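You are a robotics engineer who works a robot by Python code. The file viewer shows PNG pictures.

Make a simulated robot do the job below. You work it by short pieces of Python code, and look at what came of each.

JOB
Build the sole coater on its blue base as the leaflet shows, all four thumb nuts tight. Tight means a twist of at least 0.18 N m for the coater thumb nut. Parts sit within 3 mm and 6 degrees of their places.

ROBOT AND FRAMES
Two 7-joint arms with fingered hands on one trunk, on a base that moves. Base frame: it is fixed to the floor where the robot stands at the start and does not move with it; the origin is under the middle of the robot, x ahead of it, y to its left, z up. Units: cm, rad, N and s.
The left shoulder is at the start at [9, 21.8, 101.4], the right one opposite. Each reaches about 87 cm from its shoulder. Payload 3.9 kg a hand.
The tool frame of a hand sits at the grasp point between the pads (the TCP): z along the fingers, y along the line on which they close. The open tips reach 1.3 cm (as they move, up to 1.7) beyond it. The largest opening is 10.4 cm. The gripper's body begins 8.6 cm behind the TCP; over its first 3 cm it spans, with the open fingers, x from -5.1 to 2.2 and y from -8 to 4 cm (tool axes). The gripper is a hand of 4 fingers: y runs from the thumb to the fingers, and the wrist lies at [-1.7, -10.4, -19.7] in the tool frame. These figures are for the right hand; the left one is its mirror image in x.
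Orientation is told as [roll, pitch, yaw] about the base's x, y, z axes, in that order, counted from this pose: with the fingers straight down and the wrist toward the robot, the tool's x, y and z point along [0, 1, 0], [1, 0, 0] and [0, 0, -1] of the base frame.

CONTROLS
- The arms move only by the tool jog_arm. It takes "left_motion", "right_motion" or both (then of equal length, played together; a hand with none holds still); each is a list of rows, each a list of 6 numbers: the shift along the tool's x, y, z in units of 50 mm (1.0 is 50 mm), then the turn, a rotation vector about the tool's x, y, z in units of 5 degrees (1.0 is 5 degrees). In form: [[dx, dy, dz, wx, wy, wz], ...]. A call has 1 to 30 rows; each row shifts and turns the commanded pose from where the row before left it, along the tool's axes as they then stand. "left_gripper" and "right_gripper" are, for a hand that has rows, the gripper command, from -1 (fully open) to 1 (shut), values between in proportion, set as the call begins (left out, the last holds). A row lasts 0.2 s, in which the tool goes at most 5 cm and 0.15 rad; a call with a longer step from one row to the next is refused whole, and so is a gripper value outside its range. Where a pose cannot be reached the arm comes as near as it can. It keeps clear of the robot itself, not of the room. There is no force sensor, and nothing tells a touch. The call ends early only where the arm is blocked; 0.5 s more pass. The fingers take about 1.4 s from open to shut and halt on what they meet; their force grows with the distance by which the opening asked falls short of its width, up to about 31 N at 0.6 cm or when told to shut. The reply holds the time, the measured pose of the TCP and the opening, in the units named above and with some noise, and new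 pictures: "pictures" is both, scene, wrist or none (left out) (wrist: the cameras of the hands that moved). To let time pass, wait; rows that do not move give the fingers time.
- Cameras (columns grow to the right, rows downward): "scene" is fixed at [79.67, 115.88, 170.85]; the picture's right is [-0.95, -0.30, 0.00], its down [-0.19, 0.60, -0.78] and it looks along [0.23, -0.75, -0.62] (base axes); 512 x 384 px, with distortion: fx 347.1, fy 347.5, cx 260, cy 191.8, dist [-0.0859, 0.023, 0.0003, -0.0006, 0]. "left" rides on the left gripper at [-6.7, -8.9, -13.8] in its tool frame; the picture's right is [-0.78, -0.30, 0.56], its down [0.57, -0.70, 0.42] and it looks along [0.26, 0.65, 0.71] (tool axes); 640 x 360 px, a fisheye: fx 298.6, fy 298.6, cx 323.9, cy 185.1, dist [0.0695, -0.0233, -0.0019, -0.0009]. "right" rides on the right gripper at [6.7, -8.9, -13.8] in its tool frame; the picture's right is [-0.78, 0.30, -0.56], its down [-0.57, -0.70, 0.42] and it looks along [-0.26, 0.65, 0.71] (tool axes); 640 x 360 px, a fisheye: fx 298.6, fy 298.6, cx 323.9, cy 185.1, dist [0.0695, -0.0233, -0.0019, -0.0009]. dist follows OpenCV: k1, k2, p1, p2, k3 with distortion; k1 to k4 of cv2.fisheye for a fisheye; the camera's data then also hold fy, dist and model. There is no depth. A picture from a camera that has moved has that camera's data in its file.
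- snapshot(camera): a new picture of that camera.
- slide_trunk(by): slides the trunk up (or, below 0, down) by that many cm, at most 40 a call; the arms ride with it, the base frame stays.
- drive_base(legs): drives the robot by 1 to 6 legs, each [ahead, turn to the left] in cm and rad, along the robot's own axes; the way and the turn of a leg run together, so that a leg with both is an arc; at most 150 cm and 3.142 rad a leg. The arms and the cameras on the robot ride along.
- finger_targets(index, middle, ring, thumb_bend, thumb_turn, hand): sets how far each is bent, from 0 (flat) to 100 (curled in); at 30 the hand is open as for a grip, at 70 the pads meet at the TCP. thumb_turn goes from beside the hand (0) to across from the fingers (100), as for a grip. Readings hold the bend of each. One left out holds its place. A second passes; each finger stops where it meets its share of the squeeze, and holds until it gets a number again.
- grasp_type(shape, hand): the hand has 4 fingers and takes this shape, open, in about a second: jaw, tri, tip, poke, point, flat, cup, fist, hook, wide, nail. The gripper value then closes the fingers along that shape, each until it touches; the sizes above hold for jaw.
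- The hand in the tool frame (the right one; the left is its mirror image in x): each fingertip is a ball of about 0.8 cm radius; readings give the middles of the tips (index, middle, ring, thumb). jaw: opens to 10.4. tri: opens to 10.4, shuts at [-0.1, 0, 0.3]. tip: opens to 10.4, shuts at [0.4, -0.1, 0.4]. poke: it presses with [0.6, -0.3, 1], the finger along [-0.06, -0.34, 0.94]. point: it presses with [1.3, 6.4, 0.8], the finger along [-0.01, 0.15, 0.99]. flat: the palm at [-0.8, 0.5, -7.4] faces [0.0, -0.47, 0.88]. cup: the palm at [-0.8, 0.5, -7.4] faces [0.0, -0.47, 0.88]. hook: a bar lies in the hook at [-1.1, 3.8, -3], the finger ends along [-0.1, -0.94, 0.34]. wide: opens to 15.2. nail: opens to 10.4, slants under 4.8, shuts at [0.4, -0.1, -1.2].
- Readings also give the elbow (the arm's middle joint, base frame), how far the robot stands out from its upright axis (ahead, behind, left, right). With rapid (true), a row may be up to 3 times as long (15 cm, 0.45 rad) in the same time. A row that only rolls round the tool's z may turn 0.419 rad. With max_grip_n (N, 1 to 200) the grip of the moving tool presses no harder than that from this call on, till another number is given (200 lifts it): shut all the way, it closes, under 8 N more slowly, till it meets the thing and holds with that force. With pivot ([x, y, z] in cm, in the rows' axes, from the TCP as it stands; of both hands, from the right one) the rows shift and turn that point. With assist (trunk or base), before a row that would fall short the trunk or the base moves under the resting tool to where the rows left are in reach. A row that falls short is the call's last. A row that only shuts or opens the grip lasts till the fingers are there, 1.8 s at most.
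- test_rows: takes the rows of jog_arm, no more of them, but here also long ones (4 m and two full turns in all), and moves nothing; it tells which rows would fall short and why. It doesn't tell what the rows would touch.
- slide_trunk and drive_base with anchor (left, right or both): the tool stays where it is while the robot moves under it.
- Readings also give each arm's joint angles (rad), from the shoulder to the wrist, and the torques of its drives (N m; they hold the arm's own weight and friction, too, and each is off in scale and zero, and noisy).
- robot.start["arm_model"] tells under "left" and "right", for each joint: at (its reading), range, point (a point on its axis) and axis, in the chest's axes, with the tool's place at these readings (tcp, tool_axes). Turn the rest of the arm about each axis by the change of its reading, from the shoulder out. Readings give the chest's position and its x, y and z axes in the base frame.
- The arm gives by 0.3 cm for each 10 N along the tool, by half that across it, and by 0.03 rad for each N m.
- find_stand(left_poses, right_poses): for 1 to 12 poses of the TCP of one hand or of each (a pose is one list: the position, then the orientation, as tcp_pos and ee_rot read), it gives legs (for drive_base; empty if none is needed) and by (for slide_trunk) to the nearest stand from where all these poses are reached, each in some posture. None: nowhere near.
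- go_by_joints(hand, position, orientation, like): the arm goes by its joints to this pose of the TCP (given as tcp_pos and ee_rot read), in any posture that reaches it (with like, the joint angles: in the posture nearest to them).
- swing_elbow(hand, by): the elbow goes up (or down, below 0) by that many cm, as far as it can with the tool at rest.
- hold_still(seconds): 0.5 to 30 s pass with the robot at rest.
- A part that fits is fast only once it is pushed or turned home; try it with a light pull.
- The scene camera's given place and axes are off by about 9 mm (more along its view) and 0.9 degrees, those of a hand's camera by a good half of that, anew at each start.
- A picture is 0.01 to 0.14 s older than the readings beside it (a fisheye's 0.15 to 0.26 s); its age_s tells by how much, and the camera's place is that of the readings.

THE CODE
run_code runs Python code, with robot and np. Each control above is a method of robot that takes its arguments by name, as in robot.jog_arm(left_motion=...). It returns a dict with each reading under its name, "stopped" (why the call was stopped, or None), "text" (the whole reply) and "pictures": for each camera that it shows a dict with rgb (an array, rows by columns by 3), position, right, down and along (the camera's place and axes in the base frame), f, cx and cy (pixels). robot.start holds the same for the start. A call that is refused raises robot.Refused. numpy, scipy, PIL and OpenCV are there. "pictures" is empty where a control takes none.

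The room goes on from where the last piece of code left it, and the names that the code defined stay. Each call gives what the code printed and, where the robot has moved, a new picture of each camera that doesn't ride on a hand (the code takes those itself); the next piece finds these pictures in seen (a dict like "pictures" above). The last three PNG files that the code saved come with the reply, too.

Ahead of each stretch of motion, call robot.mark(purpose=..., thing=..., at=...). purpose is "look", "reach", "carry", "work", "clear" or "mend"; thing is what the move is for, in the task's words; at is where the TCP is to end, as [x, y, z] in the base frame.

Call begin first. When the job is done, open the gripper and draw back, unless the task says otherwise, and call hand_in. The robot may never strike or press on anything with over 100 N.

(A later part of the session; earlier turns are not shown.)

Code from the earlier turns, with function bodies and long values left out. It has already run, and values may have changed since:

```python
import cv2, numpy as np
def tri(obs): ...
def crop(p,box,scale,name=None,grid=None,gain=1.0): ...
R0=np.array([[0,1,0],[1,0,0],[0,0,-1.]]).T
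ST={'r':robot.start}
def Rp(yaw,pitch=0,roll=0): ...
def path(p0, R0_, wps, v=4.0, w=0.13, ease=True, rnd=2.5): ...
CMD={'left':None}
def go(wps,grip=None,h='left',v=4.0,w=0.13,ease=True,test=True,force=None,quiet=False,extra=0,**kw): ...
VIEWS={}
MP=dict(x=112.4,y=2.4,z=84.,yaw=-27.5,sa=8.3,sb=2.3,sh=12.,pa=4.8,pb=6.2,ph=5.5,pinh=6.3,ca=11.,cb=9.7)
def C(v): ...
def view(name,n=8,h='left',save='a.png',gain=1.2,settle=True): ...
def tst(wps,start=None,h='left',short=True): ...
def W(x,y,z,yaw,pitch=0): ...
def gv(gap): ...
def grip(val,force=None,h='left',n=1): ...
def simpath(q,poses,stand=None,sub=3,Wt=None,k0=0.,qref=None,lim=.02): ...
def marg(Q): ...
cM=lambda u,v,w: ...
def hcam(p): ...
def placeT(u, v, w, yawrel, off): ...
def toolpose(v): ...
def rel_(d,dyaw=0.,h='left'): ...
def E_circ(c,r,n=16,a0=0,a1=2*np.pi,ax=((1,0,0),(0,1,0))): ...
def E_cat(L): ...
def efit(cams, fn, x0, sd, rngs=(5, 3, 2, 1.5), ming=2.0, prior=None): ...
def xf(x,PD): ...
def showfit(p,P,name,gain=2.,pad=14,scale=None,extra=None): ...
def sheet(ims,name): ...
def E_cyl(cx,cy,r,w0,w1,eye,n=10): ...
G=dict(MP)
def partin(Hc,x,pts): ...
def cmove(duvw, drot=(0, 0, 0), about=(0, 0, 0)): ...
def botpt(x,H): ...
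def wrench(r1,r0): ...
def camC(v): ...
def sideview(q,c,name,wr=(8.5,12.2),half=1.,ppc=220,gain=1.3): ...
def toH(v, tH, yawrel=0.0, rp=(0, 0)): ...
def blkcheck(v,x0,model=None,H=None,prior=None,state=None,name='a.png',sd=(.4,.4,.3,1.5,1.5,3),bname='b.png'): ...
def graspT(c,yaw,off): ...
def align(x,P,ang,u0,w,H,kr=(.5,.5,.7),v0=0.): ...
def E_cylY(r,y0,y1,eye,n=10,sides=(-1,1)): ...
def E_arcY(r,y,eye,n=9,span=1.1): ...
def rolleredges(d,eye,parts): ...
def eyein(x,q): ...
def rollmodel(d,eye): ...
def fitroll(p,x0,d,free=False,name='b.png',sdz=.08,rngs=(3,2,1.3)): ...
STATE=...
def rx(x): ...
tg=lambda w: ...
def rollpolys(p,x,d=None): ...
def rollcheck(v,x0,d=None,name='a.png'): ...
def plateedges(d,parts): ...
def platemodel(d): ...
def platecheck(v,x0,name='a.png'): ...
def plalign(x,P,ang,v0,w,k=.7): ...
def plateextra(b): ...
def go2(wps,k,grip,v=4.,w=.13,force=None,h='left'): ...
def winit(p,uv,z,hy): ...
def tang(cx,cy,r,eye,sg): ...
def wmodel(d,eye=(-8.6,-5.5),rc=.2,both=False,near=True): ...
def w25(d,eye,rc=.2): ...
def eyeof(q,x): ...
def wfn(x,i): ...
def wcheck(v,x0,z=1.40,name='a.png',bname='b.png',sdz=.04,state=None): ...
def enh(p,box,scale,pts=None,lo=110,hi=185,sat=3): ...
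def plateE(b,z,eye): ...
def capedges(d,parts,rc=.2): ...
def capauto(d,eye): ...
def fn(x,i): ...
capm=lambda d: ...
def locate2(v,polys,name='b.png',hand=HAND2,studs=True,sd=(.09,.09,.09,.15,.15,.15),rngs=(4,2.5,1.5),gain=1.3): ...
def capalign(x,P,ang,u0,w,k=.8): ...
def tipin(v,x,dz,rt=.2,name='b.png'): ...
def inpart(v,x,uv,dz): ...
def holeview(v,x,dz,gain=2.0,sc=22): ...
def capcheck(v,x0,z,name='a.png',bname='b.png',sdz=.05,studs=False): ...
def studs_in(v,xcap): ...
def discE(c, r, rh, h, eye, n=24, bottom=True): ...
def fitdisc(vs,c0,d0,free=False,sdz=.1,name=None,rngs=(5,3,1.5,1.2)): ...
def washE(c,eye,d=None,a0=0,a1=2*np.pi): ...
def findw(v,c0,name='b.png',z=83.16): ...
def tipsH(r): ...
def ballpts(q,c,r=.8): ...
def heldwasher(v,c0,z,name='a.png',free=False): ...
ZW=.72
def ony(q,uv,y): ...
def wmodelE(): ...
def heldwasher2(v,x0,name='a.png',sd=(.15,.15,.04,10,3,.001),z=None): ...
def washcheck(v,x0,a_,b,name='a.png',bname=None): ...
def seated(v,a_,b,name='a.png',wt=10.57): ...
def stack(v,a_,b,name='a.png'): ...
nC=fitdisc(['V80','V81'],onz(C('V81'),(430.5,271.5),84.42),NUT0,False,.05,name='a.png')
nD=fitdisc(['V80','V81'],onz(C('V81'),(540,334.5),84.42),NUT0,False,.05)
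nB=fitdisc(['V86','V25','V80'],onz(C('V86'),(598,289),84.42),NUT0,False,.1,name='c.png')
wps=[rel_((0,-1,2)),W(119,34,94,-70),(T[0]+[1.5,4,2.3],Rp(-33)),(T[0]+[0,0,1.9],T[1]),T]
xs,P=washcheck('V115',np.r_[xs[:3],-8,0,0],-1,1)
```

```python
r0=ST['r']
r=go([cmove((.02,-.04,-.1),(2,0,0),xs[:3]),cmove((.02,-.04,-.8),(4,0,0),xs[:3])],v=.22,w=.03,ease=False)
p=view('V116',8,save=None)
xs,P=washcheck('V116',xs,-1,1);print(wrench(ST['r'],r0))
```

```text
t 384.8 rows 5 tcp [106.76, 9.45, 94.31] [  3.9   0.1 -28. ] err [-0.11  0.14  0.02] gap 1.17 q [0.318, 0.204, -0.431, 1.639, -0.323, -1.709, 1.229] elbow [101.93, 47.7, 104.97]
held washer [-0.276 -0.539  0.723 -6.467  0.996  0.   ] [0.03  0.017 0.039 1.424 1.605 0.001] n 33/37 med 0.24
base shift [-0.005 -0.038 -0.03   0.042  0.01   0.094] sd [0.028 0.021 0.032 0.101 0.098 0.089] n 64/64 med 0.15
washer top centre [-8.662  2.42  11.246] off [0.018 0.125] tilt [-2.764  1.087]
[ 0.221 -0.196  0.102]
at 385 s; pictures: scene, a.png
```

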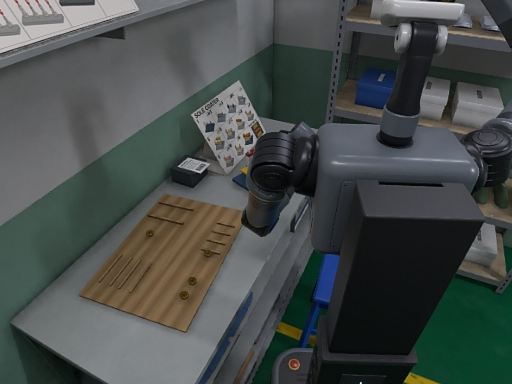

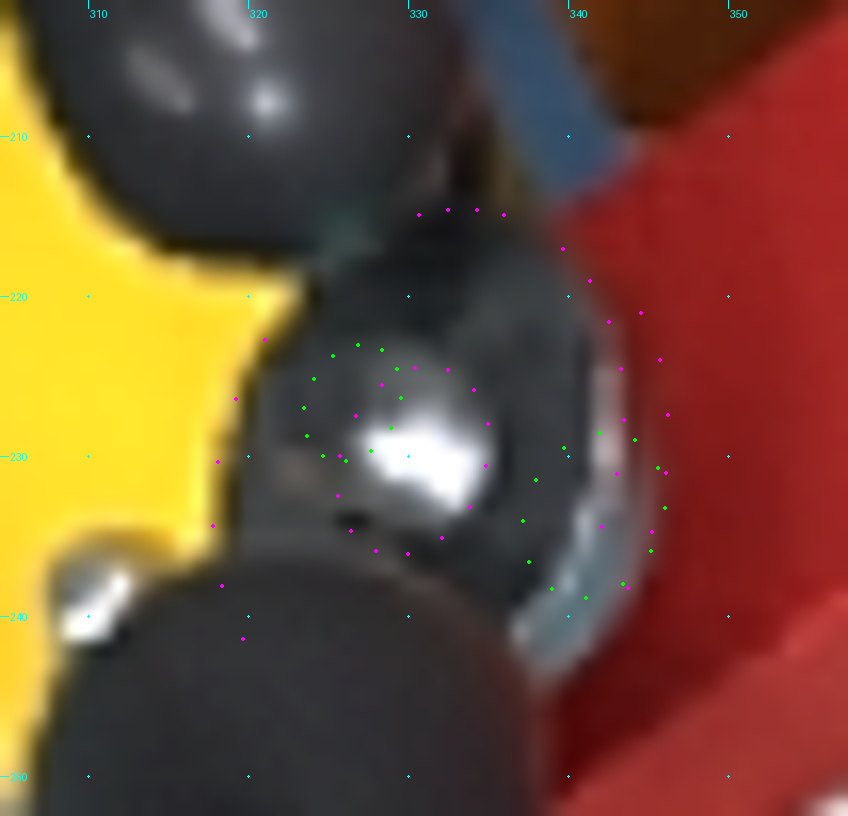

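```python
r0=ST['r']
r=go([cmove((0,-.04,-.58))],v=.25,ease=False)
print(wrench(ST['r'],r0))
robot.mark(purpose='clear',thing='fourth washer',at=[106.8,9.4,97.5])
r=grip(gv(2.8))
p=view('V117',10,save=None)
xq=seated('V117',-1,1,name=None);stack('V117',-1,1,'b.png')
crop(p,(290,160,450,290),6.5,'a.png',10,1.6)
ims=[crop(VIEWS['V110'],(280,60,330,110),9,None,10,1.6),crop(VIEWS['V96'],(245,50,295,100),9,None,10,1.8),crop(VIEWS['V96'],(140,290,200,340),9,None,10,1.8)];sheet(ims,'c.png')
```

```text
t 386.2 rows 3 tcp [106.72, 9.44, 93.68] [  3.8   0.1 -28. ] err [-0.13  0.17 -0.03] gap 1.17 q [0.314, 0.202, -0.433, 1.627, -0.325, -1.695, 1.236] elbow [101.73, 47.75, 104.77]
[-0.655 -0.161 -0.981]
t 387.4 gap 2.85 tips [[-0.95, 2.07, -1.21], [1.13, -0.33, -4.72], [2.98, -0.66, -5.49], [0.06, -2.3, -1.35]] bend [71.0, 94.0, 96.0, 50.0, 100.0] tcp [106.72, 9.44, 93.65] None
base shift [-0.047 -0.012 -0.051  0.041 -0.006  0.064] sd [0.028 0.019 0.036 0.102 0.098 0.087] n 63/63 med 0.13
washer [-8.681  2.309 10.77   5.55  -1.836 -0.208] [0.04  0.027 0.057 1.89  2.638 0.001] n 23/23 med 0.13
washer [-0.017  0.007 10.668] cap [ 0.027  0.    10.467] diff 0.2010228080779104 [0.033 0.023 0.052 0.038 0.04  0.057] n 28/30 med 0.33
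at 388 s; pictures: scene, b.png, a.png, c.png
```

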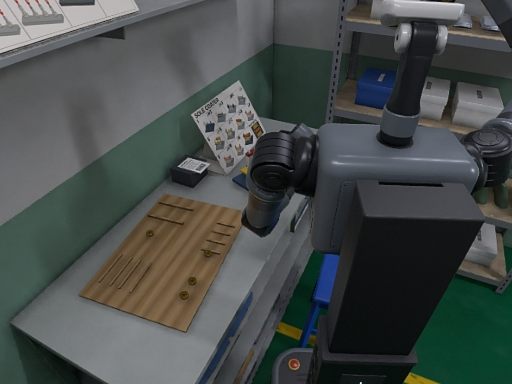

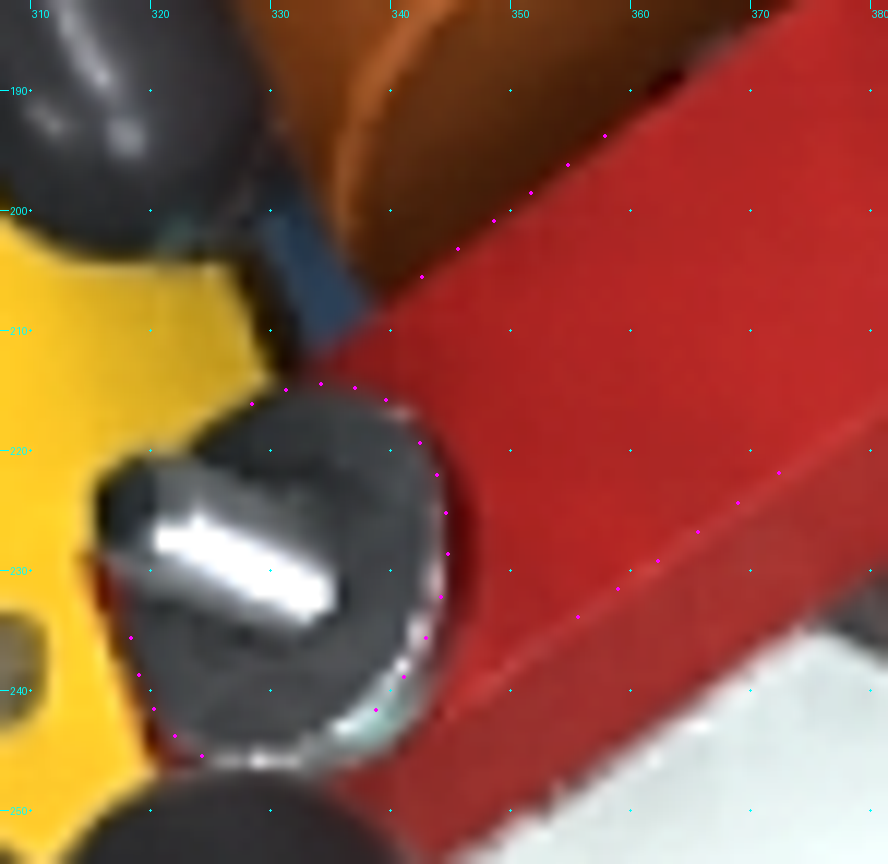

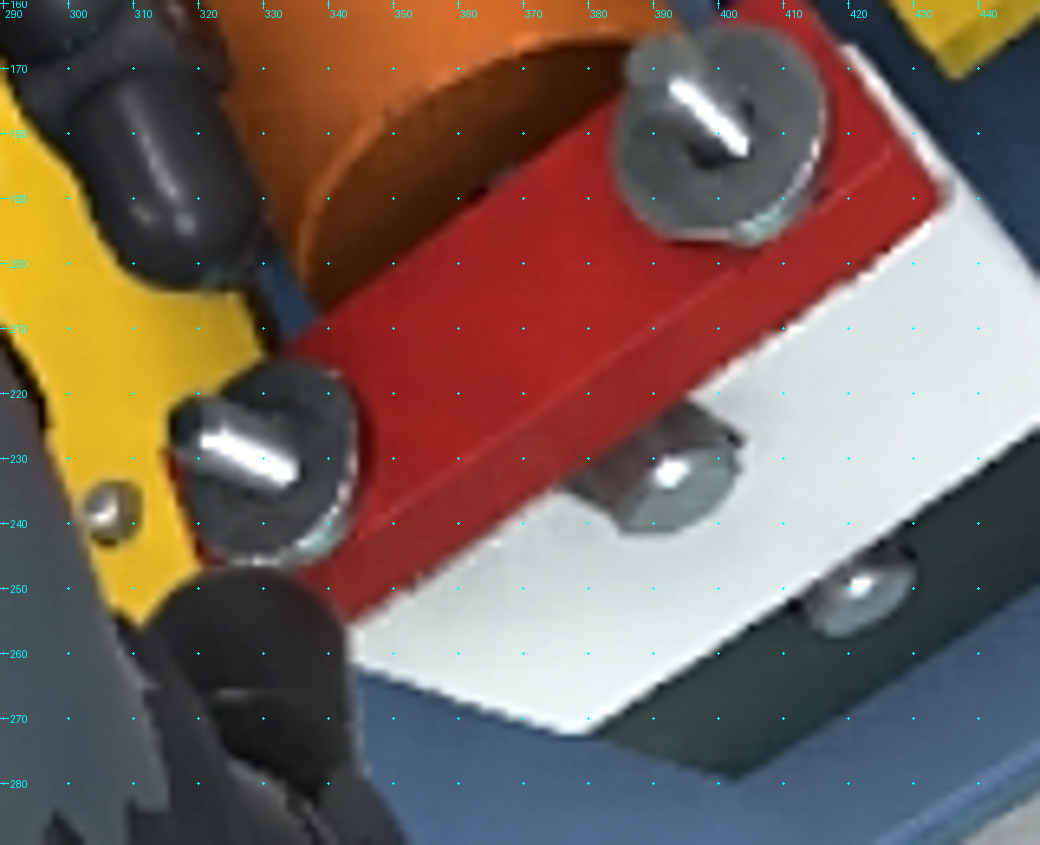

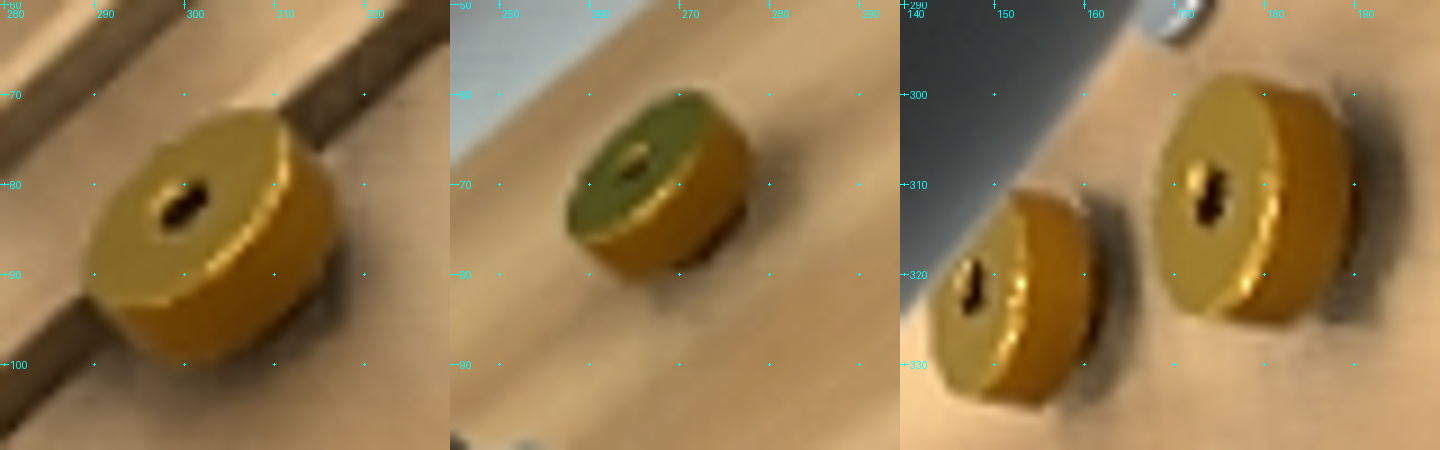

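```python
STATE[('washer',-1,1)]=True
def nutE(c,d,eye,hub=False):
    r_,rh,h=d[:3];az=np.arctan2(c[1]-eye[1],c[0]-eye[0])
    E=[E_circ(c,r_-.03,16,az-1.5,az+1.5),E_circ((c[0],c[1],c[2]-h),r_,14,az+np.pi-1.3,az+np.pi+1.3),E_circ(c,rh,8,az+np.pi-1.4,az+np.pi+1.4),E_cyl(c[0],c[1],r_,c[2]-h+.1,c[2]-.1,eye,3)]
    return E_cat(E)
for nm,vs,c0 in(('C',['V110','V111','V80','V81','V96'],nC[:3]),('A',['V103','V104','V66','V65','V96'],(143.52,46.15,84.42)),('B',['V110','V86','V25'],nB[:3]),('D',['V110','V111','V80','V96'],nD[:3])):
    cams=[C(v) for v in vs]
    # each view may sit a little off: one small shift per view
    def fn(x,i): return nutE(x[:3]+x[6+3*i:9+3*i],x[3:6],cams[i]['position'])
    x,s_,info=efit(cams,fn,np.r_[c0,1.25,.32,.95,np.zeros(3*len(vs))],np.r_[.3,.3,.2,.05,.05,.2,np.full(3*len(vs),.07)],rngs=(4,2.5,1.5,1.2));print(nm,x[:6],s_[:6],info)
    globals()['N'+nm]=x[:3].copy()
    if nm=='C': sheet([showfit(q,fn(x,i)[0],None,1.4,pad=8,scale=4.5) for i,q in enumerate(cams)],'a.png')
q0=np.array(ST['r']['left_joint angles'])
for a_,b in((1,-1),(1,1),(-1,-1),(-1,1)):
    c=cM(a_*G['sa'],b*G['sb'],12.6);out=[]
    for y1,y0 in((20,-130),(30,-140),(45,-155),(55,-170)):
        wps=[(c+[0,0,3],Rp(-28)),(c,Rp(y1))]+[(c,Rp(y)) for y in np.linspace(y1,y0,5)[1:]]
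        out.append((y1,y0,tst(wps)[:60]))
    print(a_,b,out)
```

```text
C [119.929  60.109  84.289   1.253   0.335   0.86 ] [0.032 0.041 0.054 0.007 0.008 0.019] n 219/220 med 0.27
A [143.485  46.151  84.397   1.254   0.31    0.845] [0.06  0.034 0.058 0.008 0.009 0.019] n 220/220 med 0.16
B [119.865  48.364  84.327   1.241   0.36    0.795] [0.042 0.053 0.08  0.009 0.009 0.032] n 128/132 med 0.33
D [120.019  65.526  83.992   1.255   0.375   0.369] [0.036 0.041 0.061 0.007 0.008 0.025] n 169/176 med 0.25
1 -1 [(20, -130, ' row 2 (row 2: the arm is stretched; short by 0.4 cm and 0.1'), (30, -140, ' row 2, 3, 6 (row 2: the arm is stretched; short by 0.8 cm a'), (45, -155, ' row 2, 3, 6 (row 2: the arm is stretched; short by 1.2 cm a'), (55, -170, ' row 2, 3, 6 (row 2: the arm is stretched; short by 1.5 cm a')]
1 1 [(20, -130, 'ok'), (30, -140, 'ok'), (45, -155, ' row 2, 3, 6 (row 2: the arm is stretched; short by 0.6 cm a'), (55, -170, ' row 2, 3, 6 (row 2: the arm is stretched; short by 0.7 cm a')]
-1 -1 [(20, -130, 'ok'), (30, -140, 'ok'), (45, -155, 'ok'), (55, -170, 'ok')]
-1 1 [(20, -130, 'ok'), (30, -140, 'ok'), (45, -155, 'ok'), (55, -170, 'ok')]
at 388 s; pictures: scene, a.png
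```

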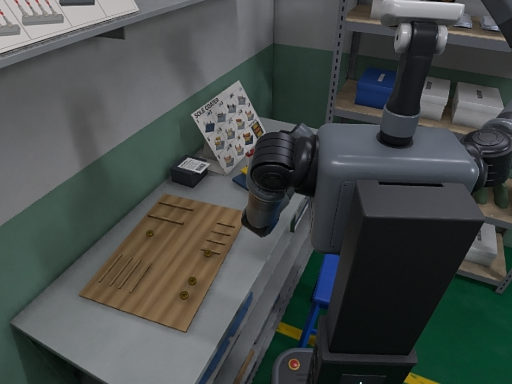

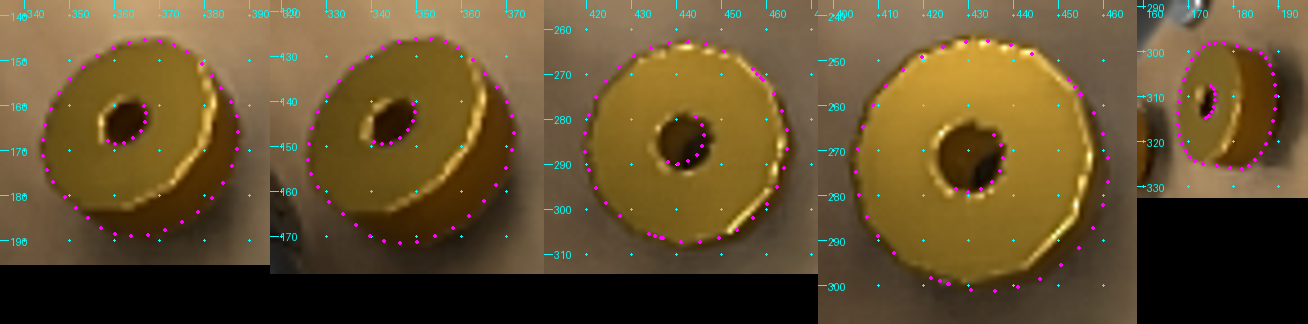

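```python
print('top left',tri([(C('V106'),(116.3,52.3)),(C('V113'),(133.6,31.8)),(C('V92'),(83.7,112.5)),(C('V99'),(100,80))]))
print('bottom right',tri([(C('V92'),(494,14)),(C('V53'),(510.5,23)),(C('V25'),(217.5,40))]))
print('bottom left',tri([(C('V25'),(227.5,95)),(C('V110'),(205,47))]),'top right',tri([(C('V25'),(116,25.5)),(C('V80'),(47,121))]))
NB=np.array([119.9,48.37,84.35]);TOFF=np.array([-.22,-.44,0])
for yaw in(11,5,0):
    Tg=graspT(NB,yaw,TOFF);wps=[rel_((0,0,3.8)),W(117,28,95,-12),(Tg[0]+[0,-1,5],Tg[1]),(Tg[0]+[0,0,2.5],Tg[1]),Tg]
    Q=simpath(np.array(ST['r']['left_joint angles']),path(*CMD['left'],wps,4,.13));print(yaw,tst(wps),marg(Q[0]),Q[0][-1])
```

```text
top left (array([146.988,   1.725, 108.487]), [0.28, 0.26, 0.15, 0.11])
bottom right (array([125.607, -37.918,  82.734]), [0.18, 0.08, 0.26])
bottom left (array([132.047,  -5.511,  80.626]), [0.68, 0.68]) top right (array([142.69 , -50.868, 108.751]), [0.08, 0.08])
11 ok (np.float64(0.20896710263396745), np.int64(4)) [-0.79   0.197 -0.043  2.163 -0.458 -1.345  1.572]
5 ok (np.float64(0.19211536232221782), np.int64(4)) [-0.828  0.226 -0.045  2.176 -0.44  -1.264  1.513]
0 ok (np.float64(0.18006023998103649), np.int64(4)) [-0.857  0.248 -0.043  2.185 -0.422 -1.196  1.459]
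at 388 s; pictures: scene
```

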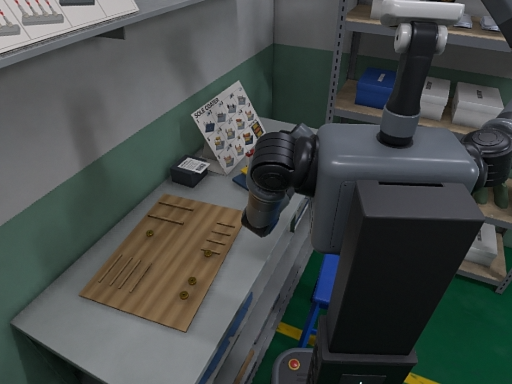

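```python
p0=CMD['left'][0]
r=go([(p0+[0,0,4.6],Rp(-28))],v=2.5)
Tg=graspT(NB,10,TOFF)
robot.mark(purpose='reach',thing='first thumb nut',at=list(Tg[0].round(1)))
r=robot.grasp_type(shape='tip',hand='left');ST['r']=r
wps=[W(117,28,96,-10),(Tg[0]+[0,-1,6],Tg[1]),(Tg[0]+[0,-.1,2.8],Tg[1])]
r=go(wps,grip=gv(3.4),v=4,force=10)
p=view('V118',10,save='c.png');print(ST['r']['left_fingertips'])
NUT=np.array([1.252,.32,.85]);HN=1.42
def findnut(v,c0,z=84.35,name='a.png'):
    q=C(v);e=q['position'];x,s_,info=efit([q],lambda x,i:nutE(np.r_[x[:2],z],NUT,e),c0[:2],[.3,.3],rngs=(5,3,1.5,1.2));t,R=toolpose(v);c=np.r_[x,z]
    print('nut',c,s_,info,'in hand',(R@R0).T@(c-t),'tcp',t)
    if name: showfit(q,nutE(c,NUT,e)[0],name,1.4,pad=14,scale=9)
    return c
c=findnut('V118',NB)
```

```text
t 389.0 rows 3 tcp [106.73, 9.55, 98.22] [ -0.1  -0.1 -28.3] err [-0.12  0.28 -0.09] gap 2.86 q [0.316, 0.201, -0.386, 1.754, -0.314, -1.749, 1.189] elbow [102.06, 47.82, 104.78]
t 393.2 rows 13 tcp [120.26, 48.87, 87.06] [-0.1  0.2  9.7] err [ 0.22  0.13 -0.09] gap 3.42 q [-0.813, 0.201, -0.019, 2.251, -0.426, -1.381, 1.506] elbow [93.66, 79.38, 109.71]
[[-0.92, 2.5, 0.43], [1.14, -0.43, -4.64], [2.99, -0.69, -5.41], [0.01, -2.58, 0.32]]
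nut [119.914  48.351  84.35 ] [0.011 0.011] n 41/44 med 0.32 in hand [-0.376 -0.443 -2.786] tcp [120.216  48.855  87.135]
at 394 s; pictures: scene, c.png, a.png
```

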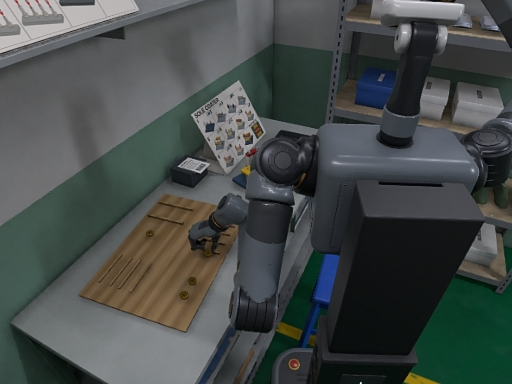

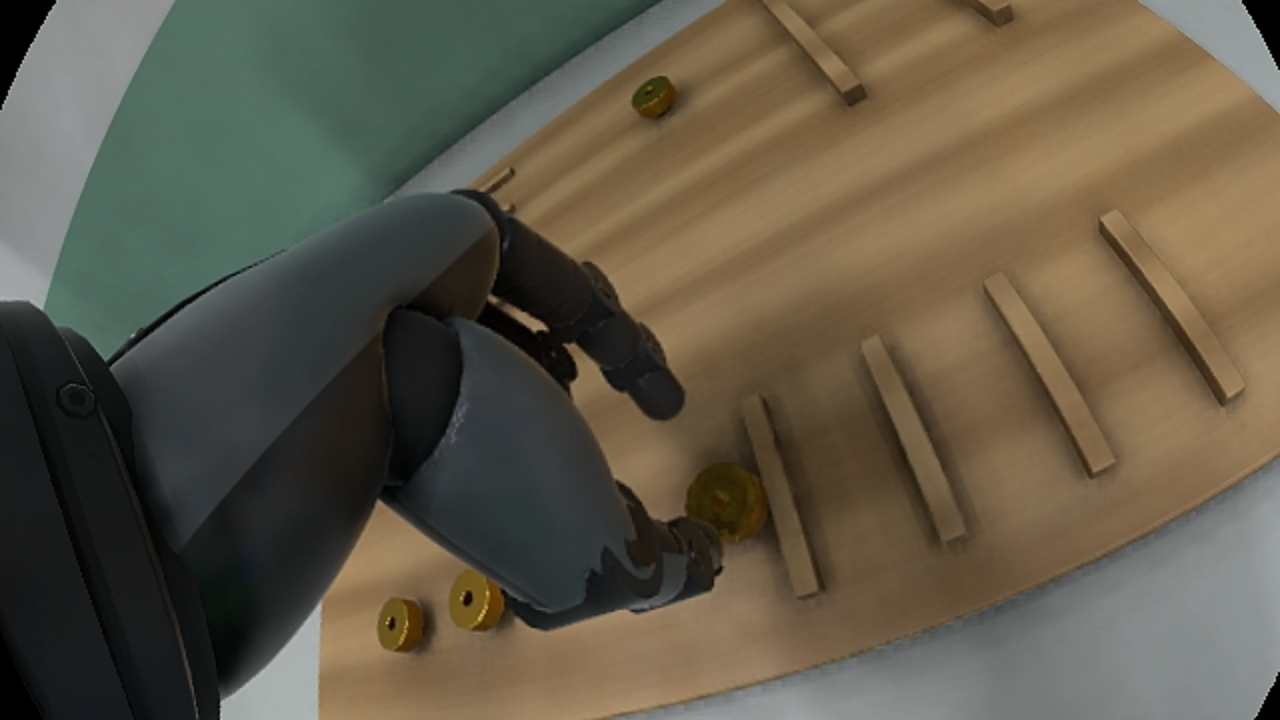

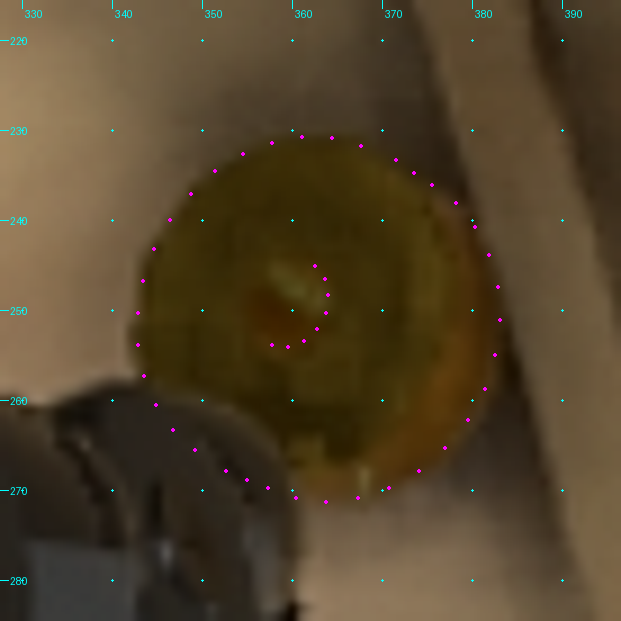

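```python
r=go([rel_((-.17,-.03,-1.5)),rel_((-.17,-.03,-2.9))],v=1.2)
r=grip(1,force=10)
p=view('V119',10,save='c.png')
t,R=toolpose('V119');ZN=84.35-t[2];print(t,ZN,ST['r']['left_fingertips'],ST['r']['left_finger_gap'])
def nutmodel():
    r_,rh,h=NUT;d=np.radians
    return E_cat([E_circ((0,0,0),r_-.03,12,d(-55),d(105)),E_circ((0,0,-h),r_,10,d(-150),d(-65)),E_circ((0,0,0),r_-.06,10,d(-150),d(-60)),E_circ((0,0,0),rh,14),E_cyl(0,0,r_,-h+.1,-.1,(-8.7,-6.3),4)])
def heldnut(v,x0,z,name='a.png',sd=(.3,.3,.04,6,3,.001),rngs=(4,2.5,1.5,1.2)):
    q=hcam(VIEWS[v]);M=nutmodel();pr=np.array(x0,float);pr[2]=z
    x,s_,info=efit([q],lambda x,i:xf(x,M),x0,sd,rngs=rngs,ming=1.2,prior=pr);print('held nut',x,s_,info)
    if name: showfit(q,xf(x,M)[0],name,1.8,pad=14,scale=12)
    return x
xn=heldnut('V119',np.r_[-.2,-.44,ZN,0,0,0],ZN)
```

```text
t 394.9 rows 4 tcp [120.01, 48.77, 84.25] [-0.1  0.2  9.7] err [0.14 0.06 0.  ] gap 3.42 q [-0.801, 0.23, -0.054, 2.168, -0.44, -1.33, 1.581] elbow [94.08, 79.07, 109.75]
t 396.4 gap 1.81 tips [[-0.77, 1.44, 0.38], [1.1, -0.33, -5.05], [2.99, -0.69, -6.0], [0.16, -1.89, 0.32]] bend [64.0, 97.0, 99.0, 62.0, 100.0] tcp [119.98, 48.8, 84.25] None
[119.977  48.816  84.288] 0.06168519300726416 [[-0.77, 1.44, 0.38], [1.04, -0.39, -5.56], [2.91, -0.62, -6.29], [0.16, -1.89, 0.32]] 1.79
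held nut [-0.119 -0.368  0.052  3.415  1.221  0.   ] [0.027 0.016 0.037 0.961 1.113 0.001] n 54/54 med 0.44
at 397 s; pictures: scene, c.png, a.png
```

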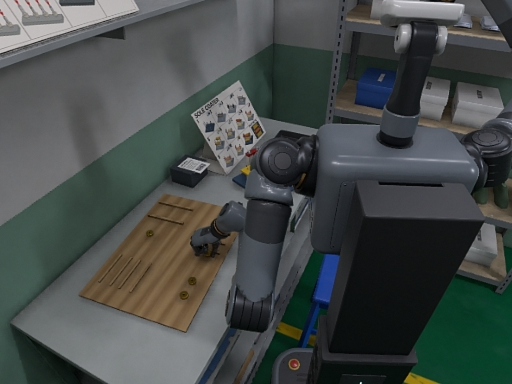

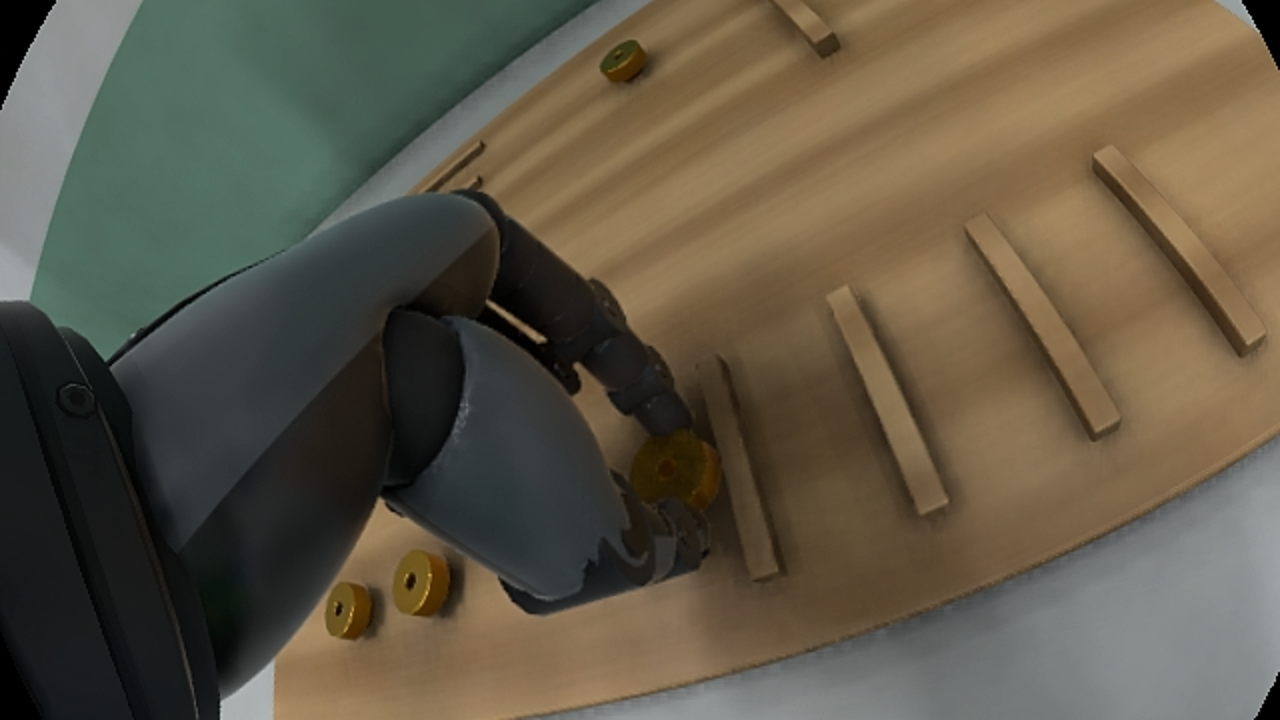

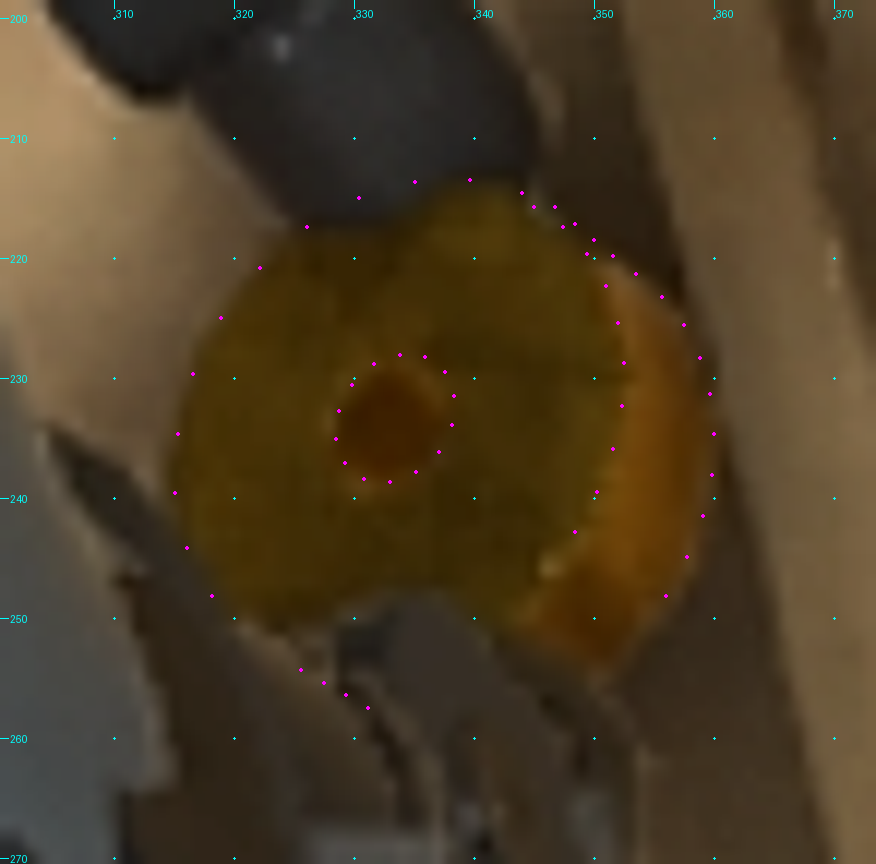

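```python
def nutT(x,a_,b,wtop,yaw):
    return placeT(a_*G['sa'],b*G['sb']+.04,wtop,yaw-MP['yaw'],x[:3])
T=nutT(xn,-1,-1,13.8,-28);T=(T[0]+[.1,-.1,0],T[1])
robot.mark(purpose='carry',thing='first thumb nut',at=list((T[0]-[0,0,.7]).round(1)))
r=go([rel_((0,0,2.4))],v=1.2,ease=False)
wps=[rel_((0,-1,2)),W(114,26,97.5,-12),(T[0]+[1.5,4,2.2],T[1]),(T[0]+[0,0,1.8],T[1]),T]
r=go(wps,v=3.8)
p=view('V120',10,save='c.png')
HAND4=np.array([(0,145),(50,145),(60,168),(140,115),(200,92),(248,90),(303,125),(345,180),(364,235),(362,280),(320,305),(268,312),(235,290),(190,255),(150,325),(112,352),(112,360),(0,360)])
def nutcheck(v,x0,a_,b,z=None,name='a.png',bname=None,sdz=.04):
    x=heldnut(v,x0,ZN if z is None else z,None,sd=(.3,.3,sdz,6,3,.001));Hc=locate2(v,[],name=bname,hand=HAND4,studs=False);P,ang=partin(Hc,x,[(0,0,0),(0,0,-HN)])
    print('nut top',P[0],'hub',P[1],'off',P[1,:2]-[a_*G['sa'],b*G['sb']],'tilt',ang[:2],'hand',Hc[0])
    q=camC(v);showfit(q,partin(Hc,x,nutmodel()[0])[0],name,1.8,pad=22,scale=10,extra=E_circ((a_*G['sa'],b*G['sb'],10.68),.88,24)[0]);return x,P
xn,P=nutcheck('V120',xn,-1,-1)
```

```text
t 398.0 rows 3 tcp [120.11, 48.77, 86.57] [-0.1  0.2  9.7] err [ 0.24  0.06 -0.08] gap 1.7 q [-0.815, 0.229, -0.038, 2.244, -0.424, -1.382, 1.541] elbow [94.1, 79.45, 110.25]
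t 401.5 rows 15 tcp [104.43, 5.4, 97.54] [ -0.3  -0.1 -28.4] err [-0.03  0.3   0.01] gap 1.7 q [0.449, 0.22, -0.48, 1.595, -0.23, -1.731, 1.311] elbow [102.55, 44.42, 106.5]
held nut [-0.156 -0.397  0.056  0.966  0.512  0.   ] [0.027 0.016 0.038 1.115 1.196 0.001] n 50/54 med 0.35
base shift [ 0.069 -0.092  0.081 -0.102 -0.019  0.155] sd [0.028 0.02  0.033 0.081 0.111 0.072] n 80/80 med 0.12
nut top [-8.769 -2.055 13.721] hub [-8.78  -2.036 12.301] off [-0.1    0.259] tilt [0.786 0.461] hand [-8.608 -1.661 13.664]
at 402 s; pictures: scene, c.png, a.png
```

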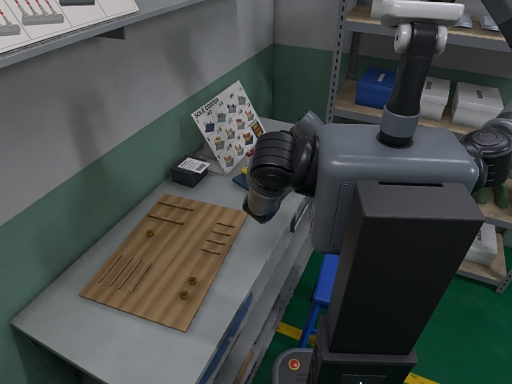

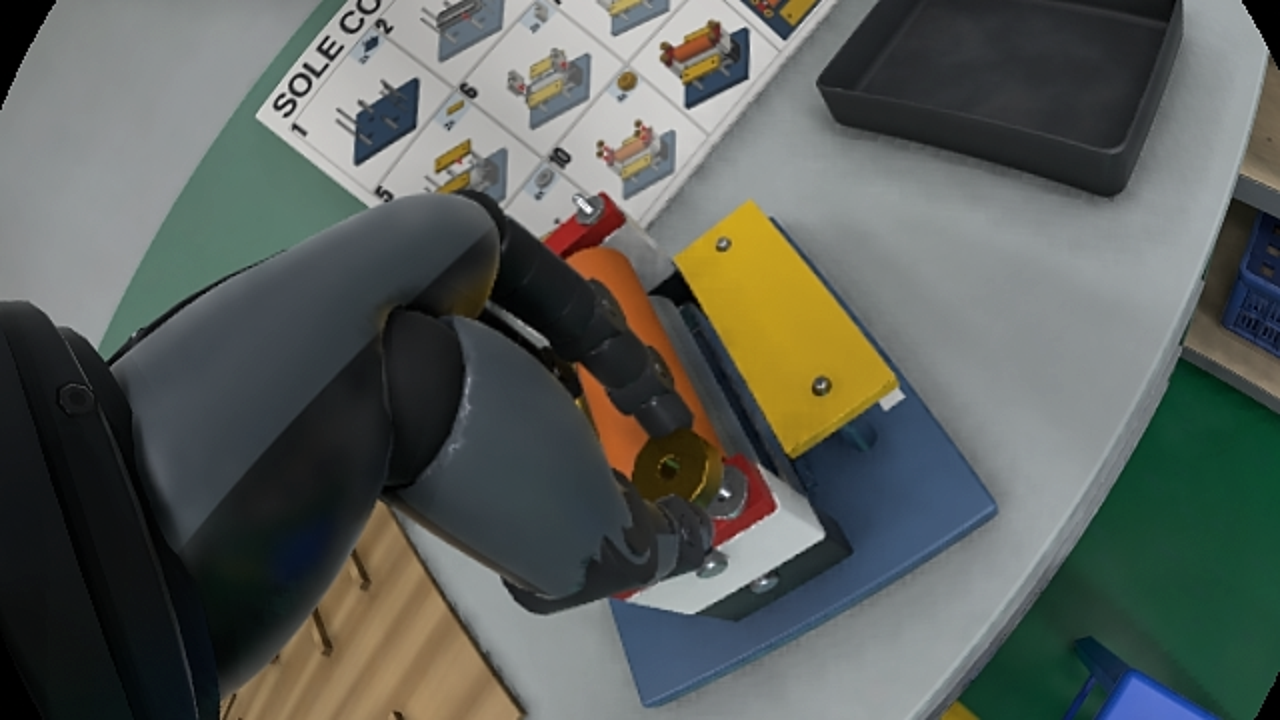

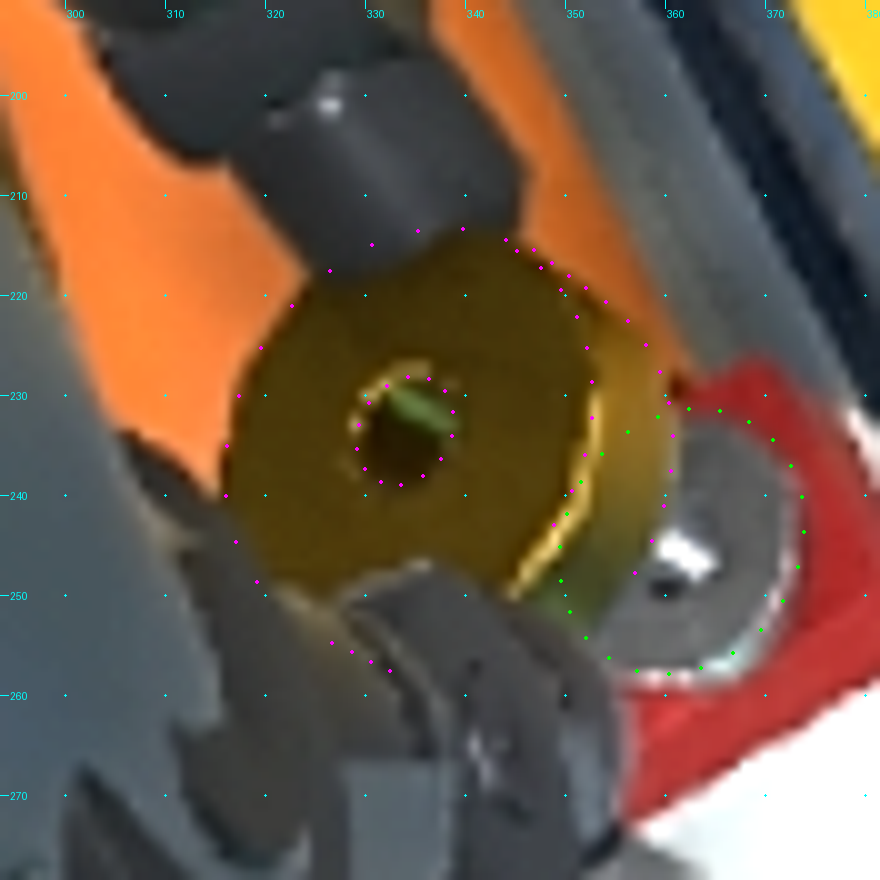

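```python
r=go([cmove((.08,-.2,-.15)),cmove((.08,-.2,-.4))],v=.25,ease=False)
p=view('V121',10,save=None);r0=ST['r']
xn,P=nutcheck('V121',xn,-1,-1)
```

```text
t 402.9 rows 3 tcp [104.34, 5.05, 97.11] [ -0.4  -0.1 -28.4] err [-0.09  0.16 -0.02] gap 1.7 q [0.454, 0.216, -0.482, 1.576, -0.23, -1.719, 1.316] elbow [102.29, 44.18, 106.45]
held nut [-0.184 -0.417  0.07   0.458  1.024  0.   ] [0.025 0.016 0.037 1.024 1.27  0.001] n 51/54 med 0.32
base shift [ 0.039 -0.061  0.052 -0.101  0.044  0.075] sd [0.027 0.019 0.033 0.08  0.11  0.071] n 80/80 med 0.12
nut top [-8.705 -2.407 13.417] hub [-8.729 -2.399 11.997] off [-0.048 -0.104] tilt [0.317 0.956] hand [-8.516 -1.993 13.346]
at 403 s; pictures: scene, a.png
```

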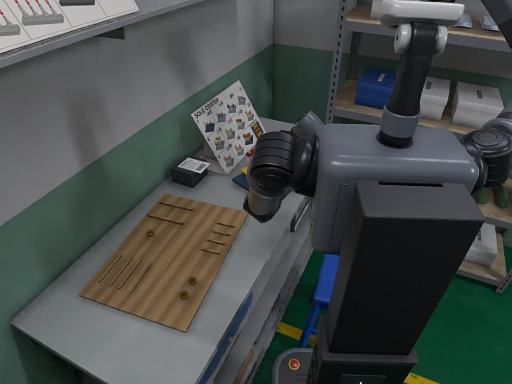

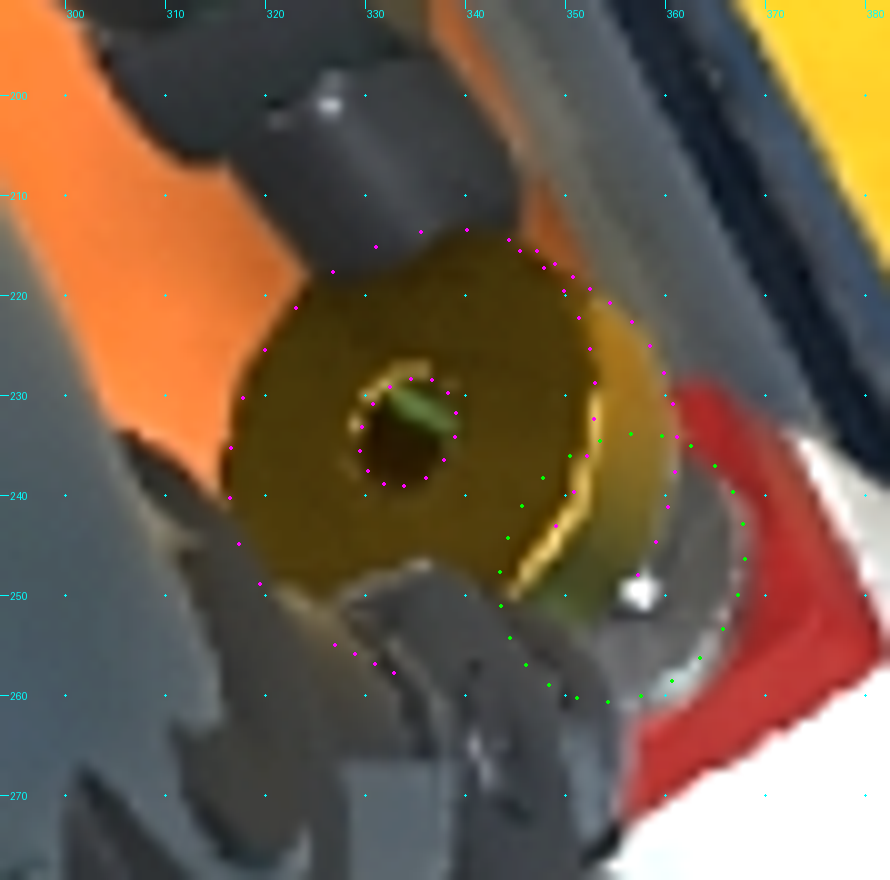

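```python
r=go([cmove((.03,.1,-.05)),cmove((.03,.1,-.55))],v=.2,ease=False)
p=view('V122',10,save=None)
xn2,P=nutcheck('V122',xn,-1,-1);print(wrench(ST['r'],r0))
```

```text
t 404.5 rows 4 tcp [104.34, 5.31, 96.54] [ -0.4  -0.1 -28.4] err [-0.17  0.35 -0.04] gap 1.91 q [0.447, 0.216, -0.483, 1.569, -0.234, -1.707, 1.321] elbow [102.7, 44.47, 106.15]
held nut [-0.095 -0.47   0.052  2.81   2.41   0.   ] [0.026 0.015 0.037 0.974 1.105 0.001] n 53/54 med 0.35
base shift [-0.13   0.035 -0.026 -0.157  0.046  0.092] sd [0.026 0.019 0.033 0.08  0.11  0.072] n 80/80 med 0.12
nut top [-8.581 -2.365 12.859] hub [-8.638 -2.3   11.441] off [ 0.042 -0.005] tilt [2.602 2.324] hand [-8.48  -1.897 12.805]
[-0.828  0.371 -0.344]
at 405 s; pictures: scene, a.png
```

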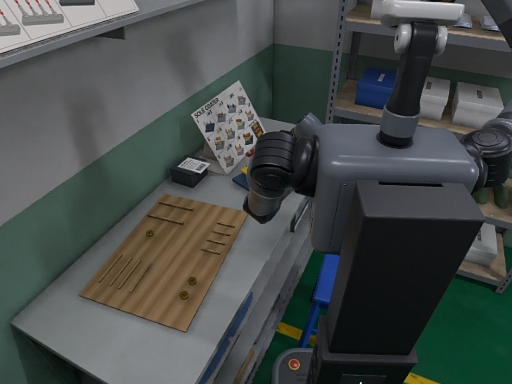

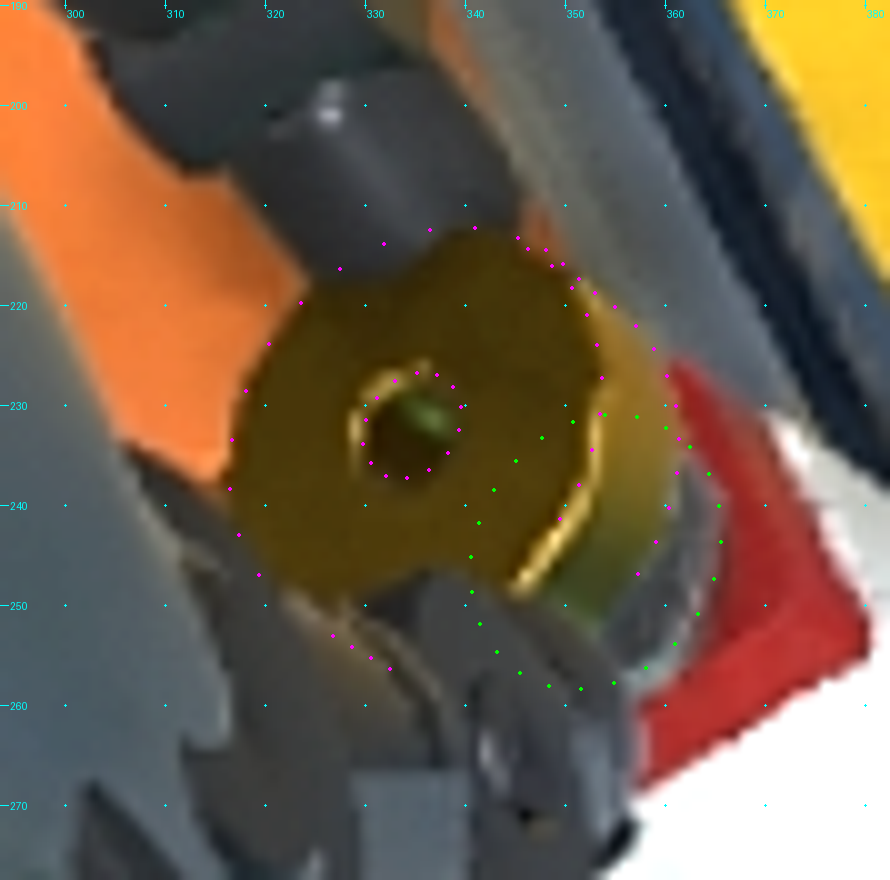

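```python
r=go([cmove((-.02,0,-.3))],v=.15,ease=False)
p=view('V123',10,save=None)
xn2,P=nutcheck('V123',xn2,-1,-1,sdz=.06);print(wrench(ST['r'],r0),ST['r']['left_fingertips'])
```

```text
t 406.1 rows 3 tcp [104.23, 5.23, 96.26] [ -0.3  -0.1 -28.4] err [-0.26  0.26 -0.02] gap 1.91 q [0.443, 0.216, -0.487, 1.567, -0.236, -1.702, 1.325] elbow [102.32, 44.41, 106.1]
held nut [-0.087 -0.44   0.042  2.929  2.925  0.   ] [0.035 0.02  0.051 1.003 1.172 0.001] n 51/54 med 0.41
base shift [ 0.044 -0.084  0.022 -0.158  0.015  0.089] sd [0.026 0.019 0.032 0.08  0.108 0.07 ] n 80/80 med 0.11
nut top [-8.589 -2.342 12.541] hub [-8.658 -2.272 11.124] off [0.022 0.023] tilt [2.797 2.823] hand [-8.497 -1.904 12.498]
[-0.822 -0.389 -0.334] [[-0.77, 1.44, 0.38], [1.04, -0.22, -5.64], [3.01, -0.44, -6.47], [0.0, -1.91, 0.31]]
at 407 s; pictures: scene, a.png
```

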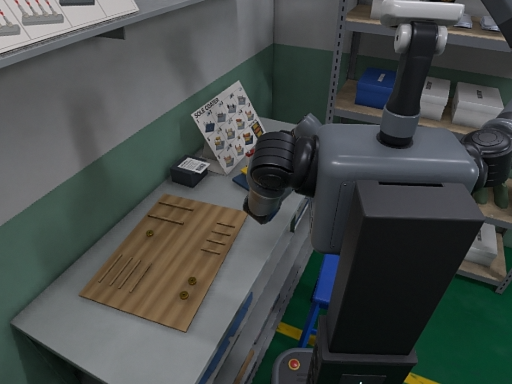

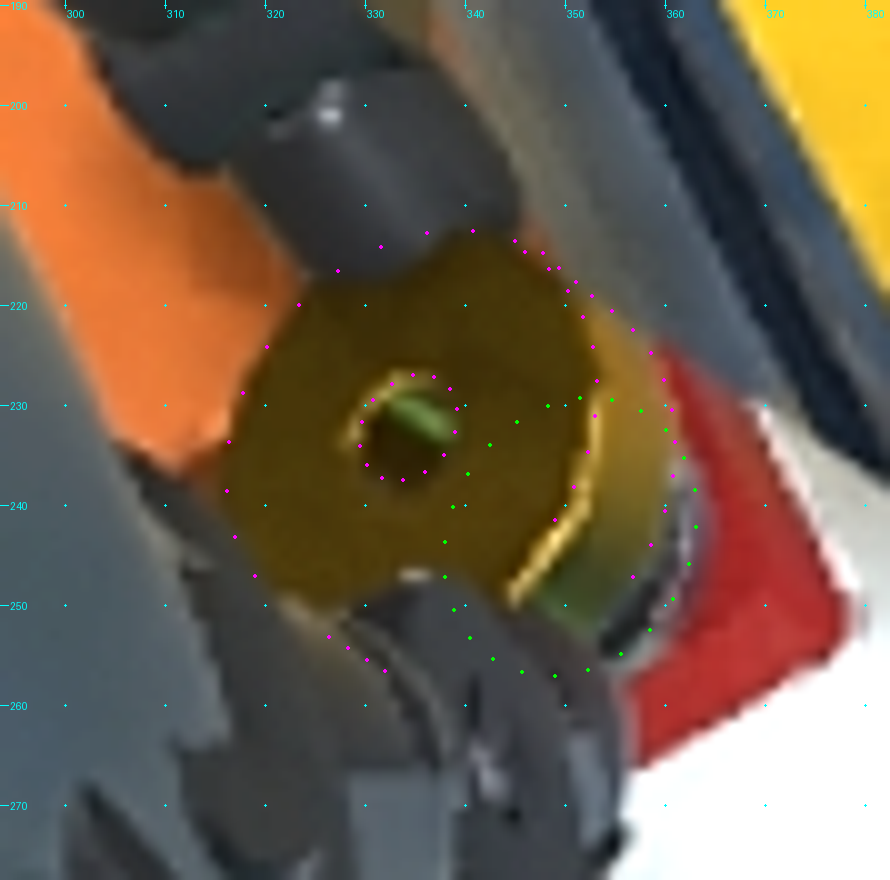

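```python
hub=xn2[:3]-[0,0,1.0]
r=go([cmove((0,0,-.27),(-1.2,-1.2,0),hub)],v=.14,w=.02,ease=False)
p=view('V124',10,save=None)
xn2,P=nutcheck('V124',xn2,-1,-1,sdz=.08);print(wrench(ST['r'],r0),ST['r']['left_fingertips'])
```

```text
t 407.3 rows 2 tcp [104.3, 5.16, 95.98] [ -1.2  -1.1 -28.5] err [-0.18  0.16 -0.02] gap 1.77 q [0.428, 0.22, -0.494, 1.574, -0.251, -1.679, 1.34] elbow [102.4, 44.91, 106.13]
held nut [-0.058 -0.412  0.06   3.709  1.824  0.   ] [0.041 0.024 0.063 1.017 1.37  0.001] n 52/54 med 0.39
base shift [-0.018 -0.067 -0.067 -0.08   0.021  0.124] sd [0.026 0.018 0.032 0.08  0.107 0.071] n 82/82 med 0.11
nut top [-8.58  -2.296 12.389] hub [-8.598 -2.231 10.971] off [0.083 0.064] tilt [2.604 0.755] hand [-8.516 -1.886 12.323]
[-0.887 -0.664 -2.577] [[-0.77, 1.44, 0.38], [1.04, -0.22, -5.64], [3.01, -0.44, -6.47], [0.0, -1.91, 0.31]]
at 408 s; pictures: scene, a.png
```

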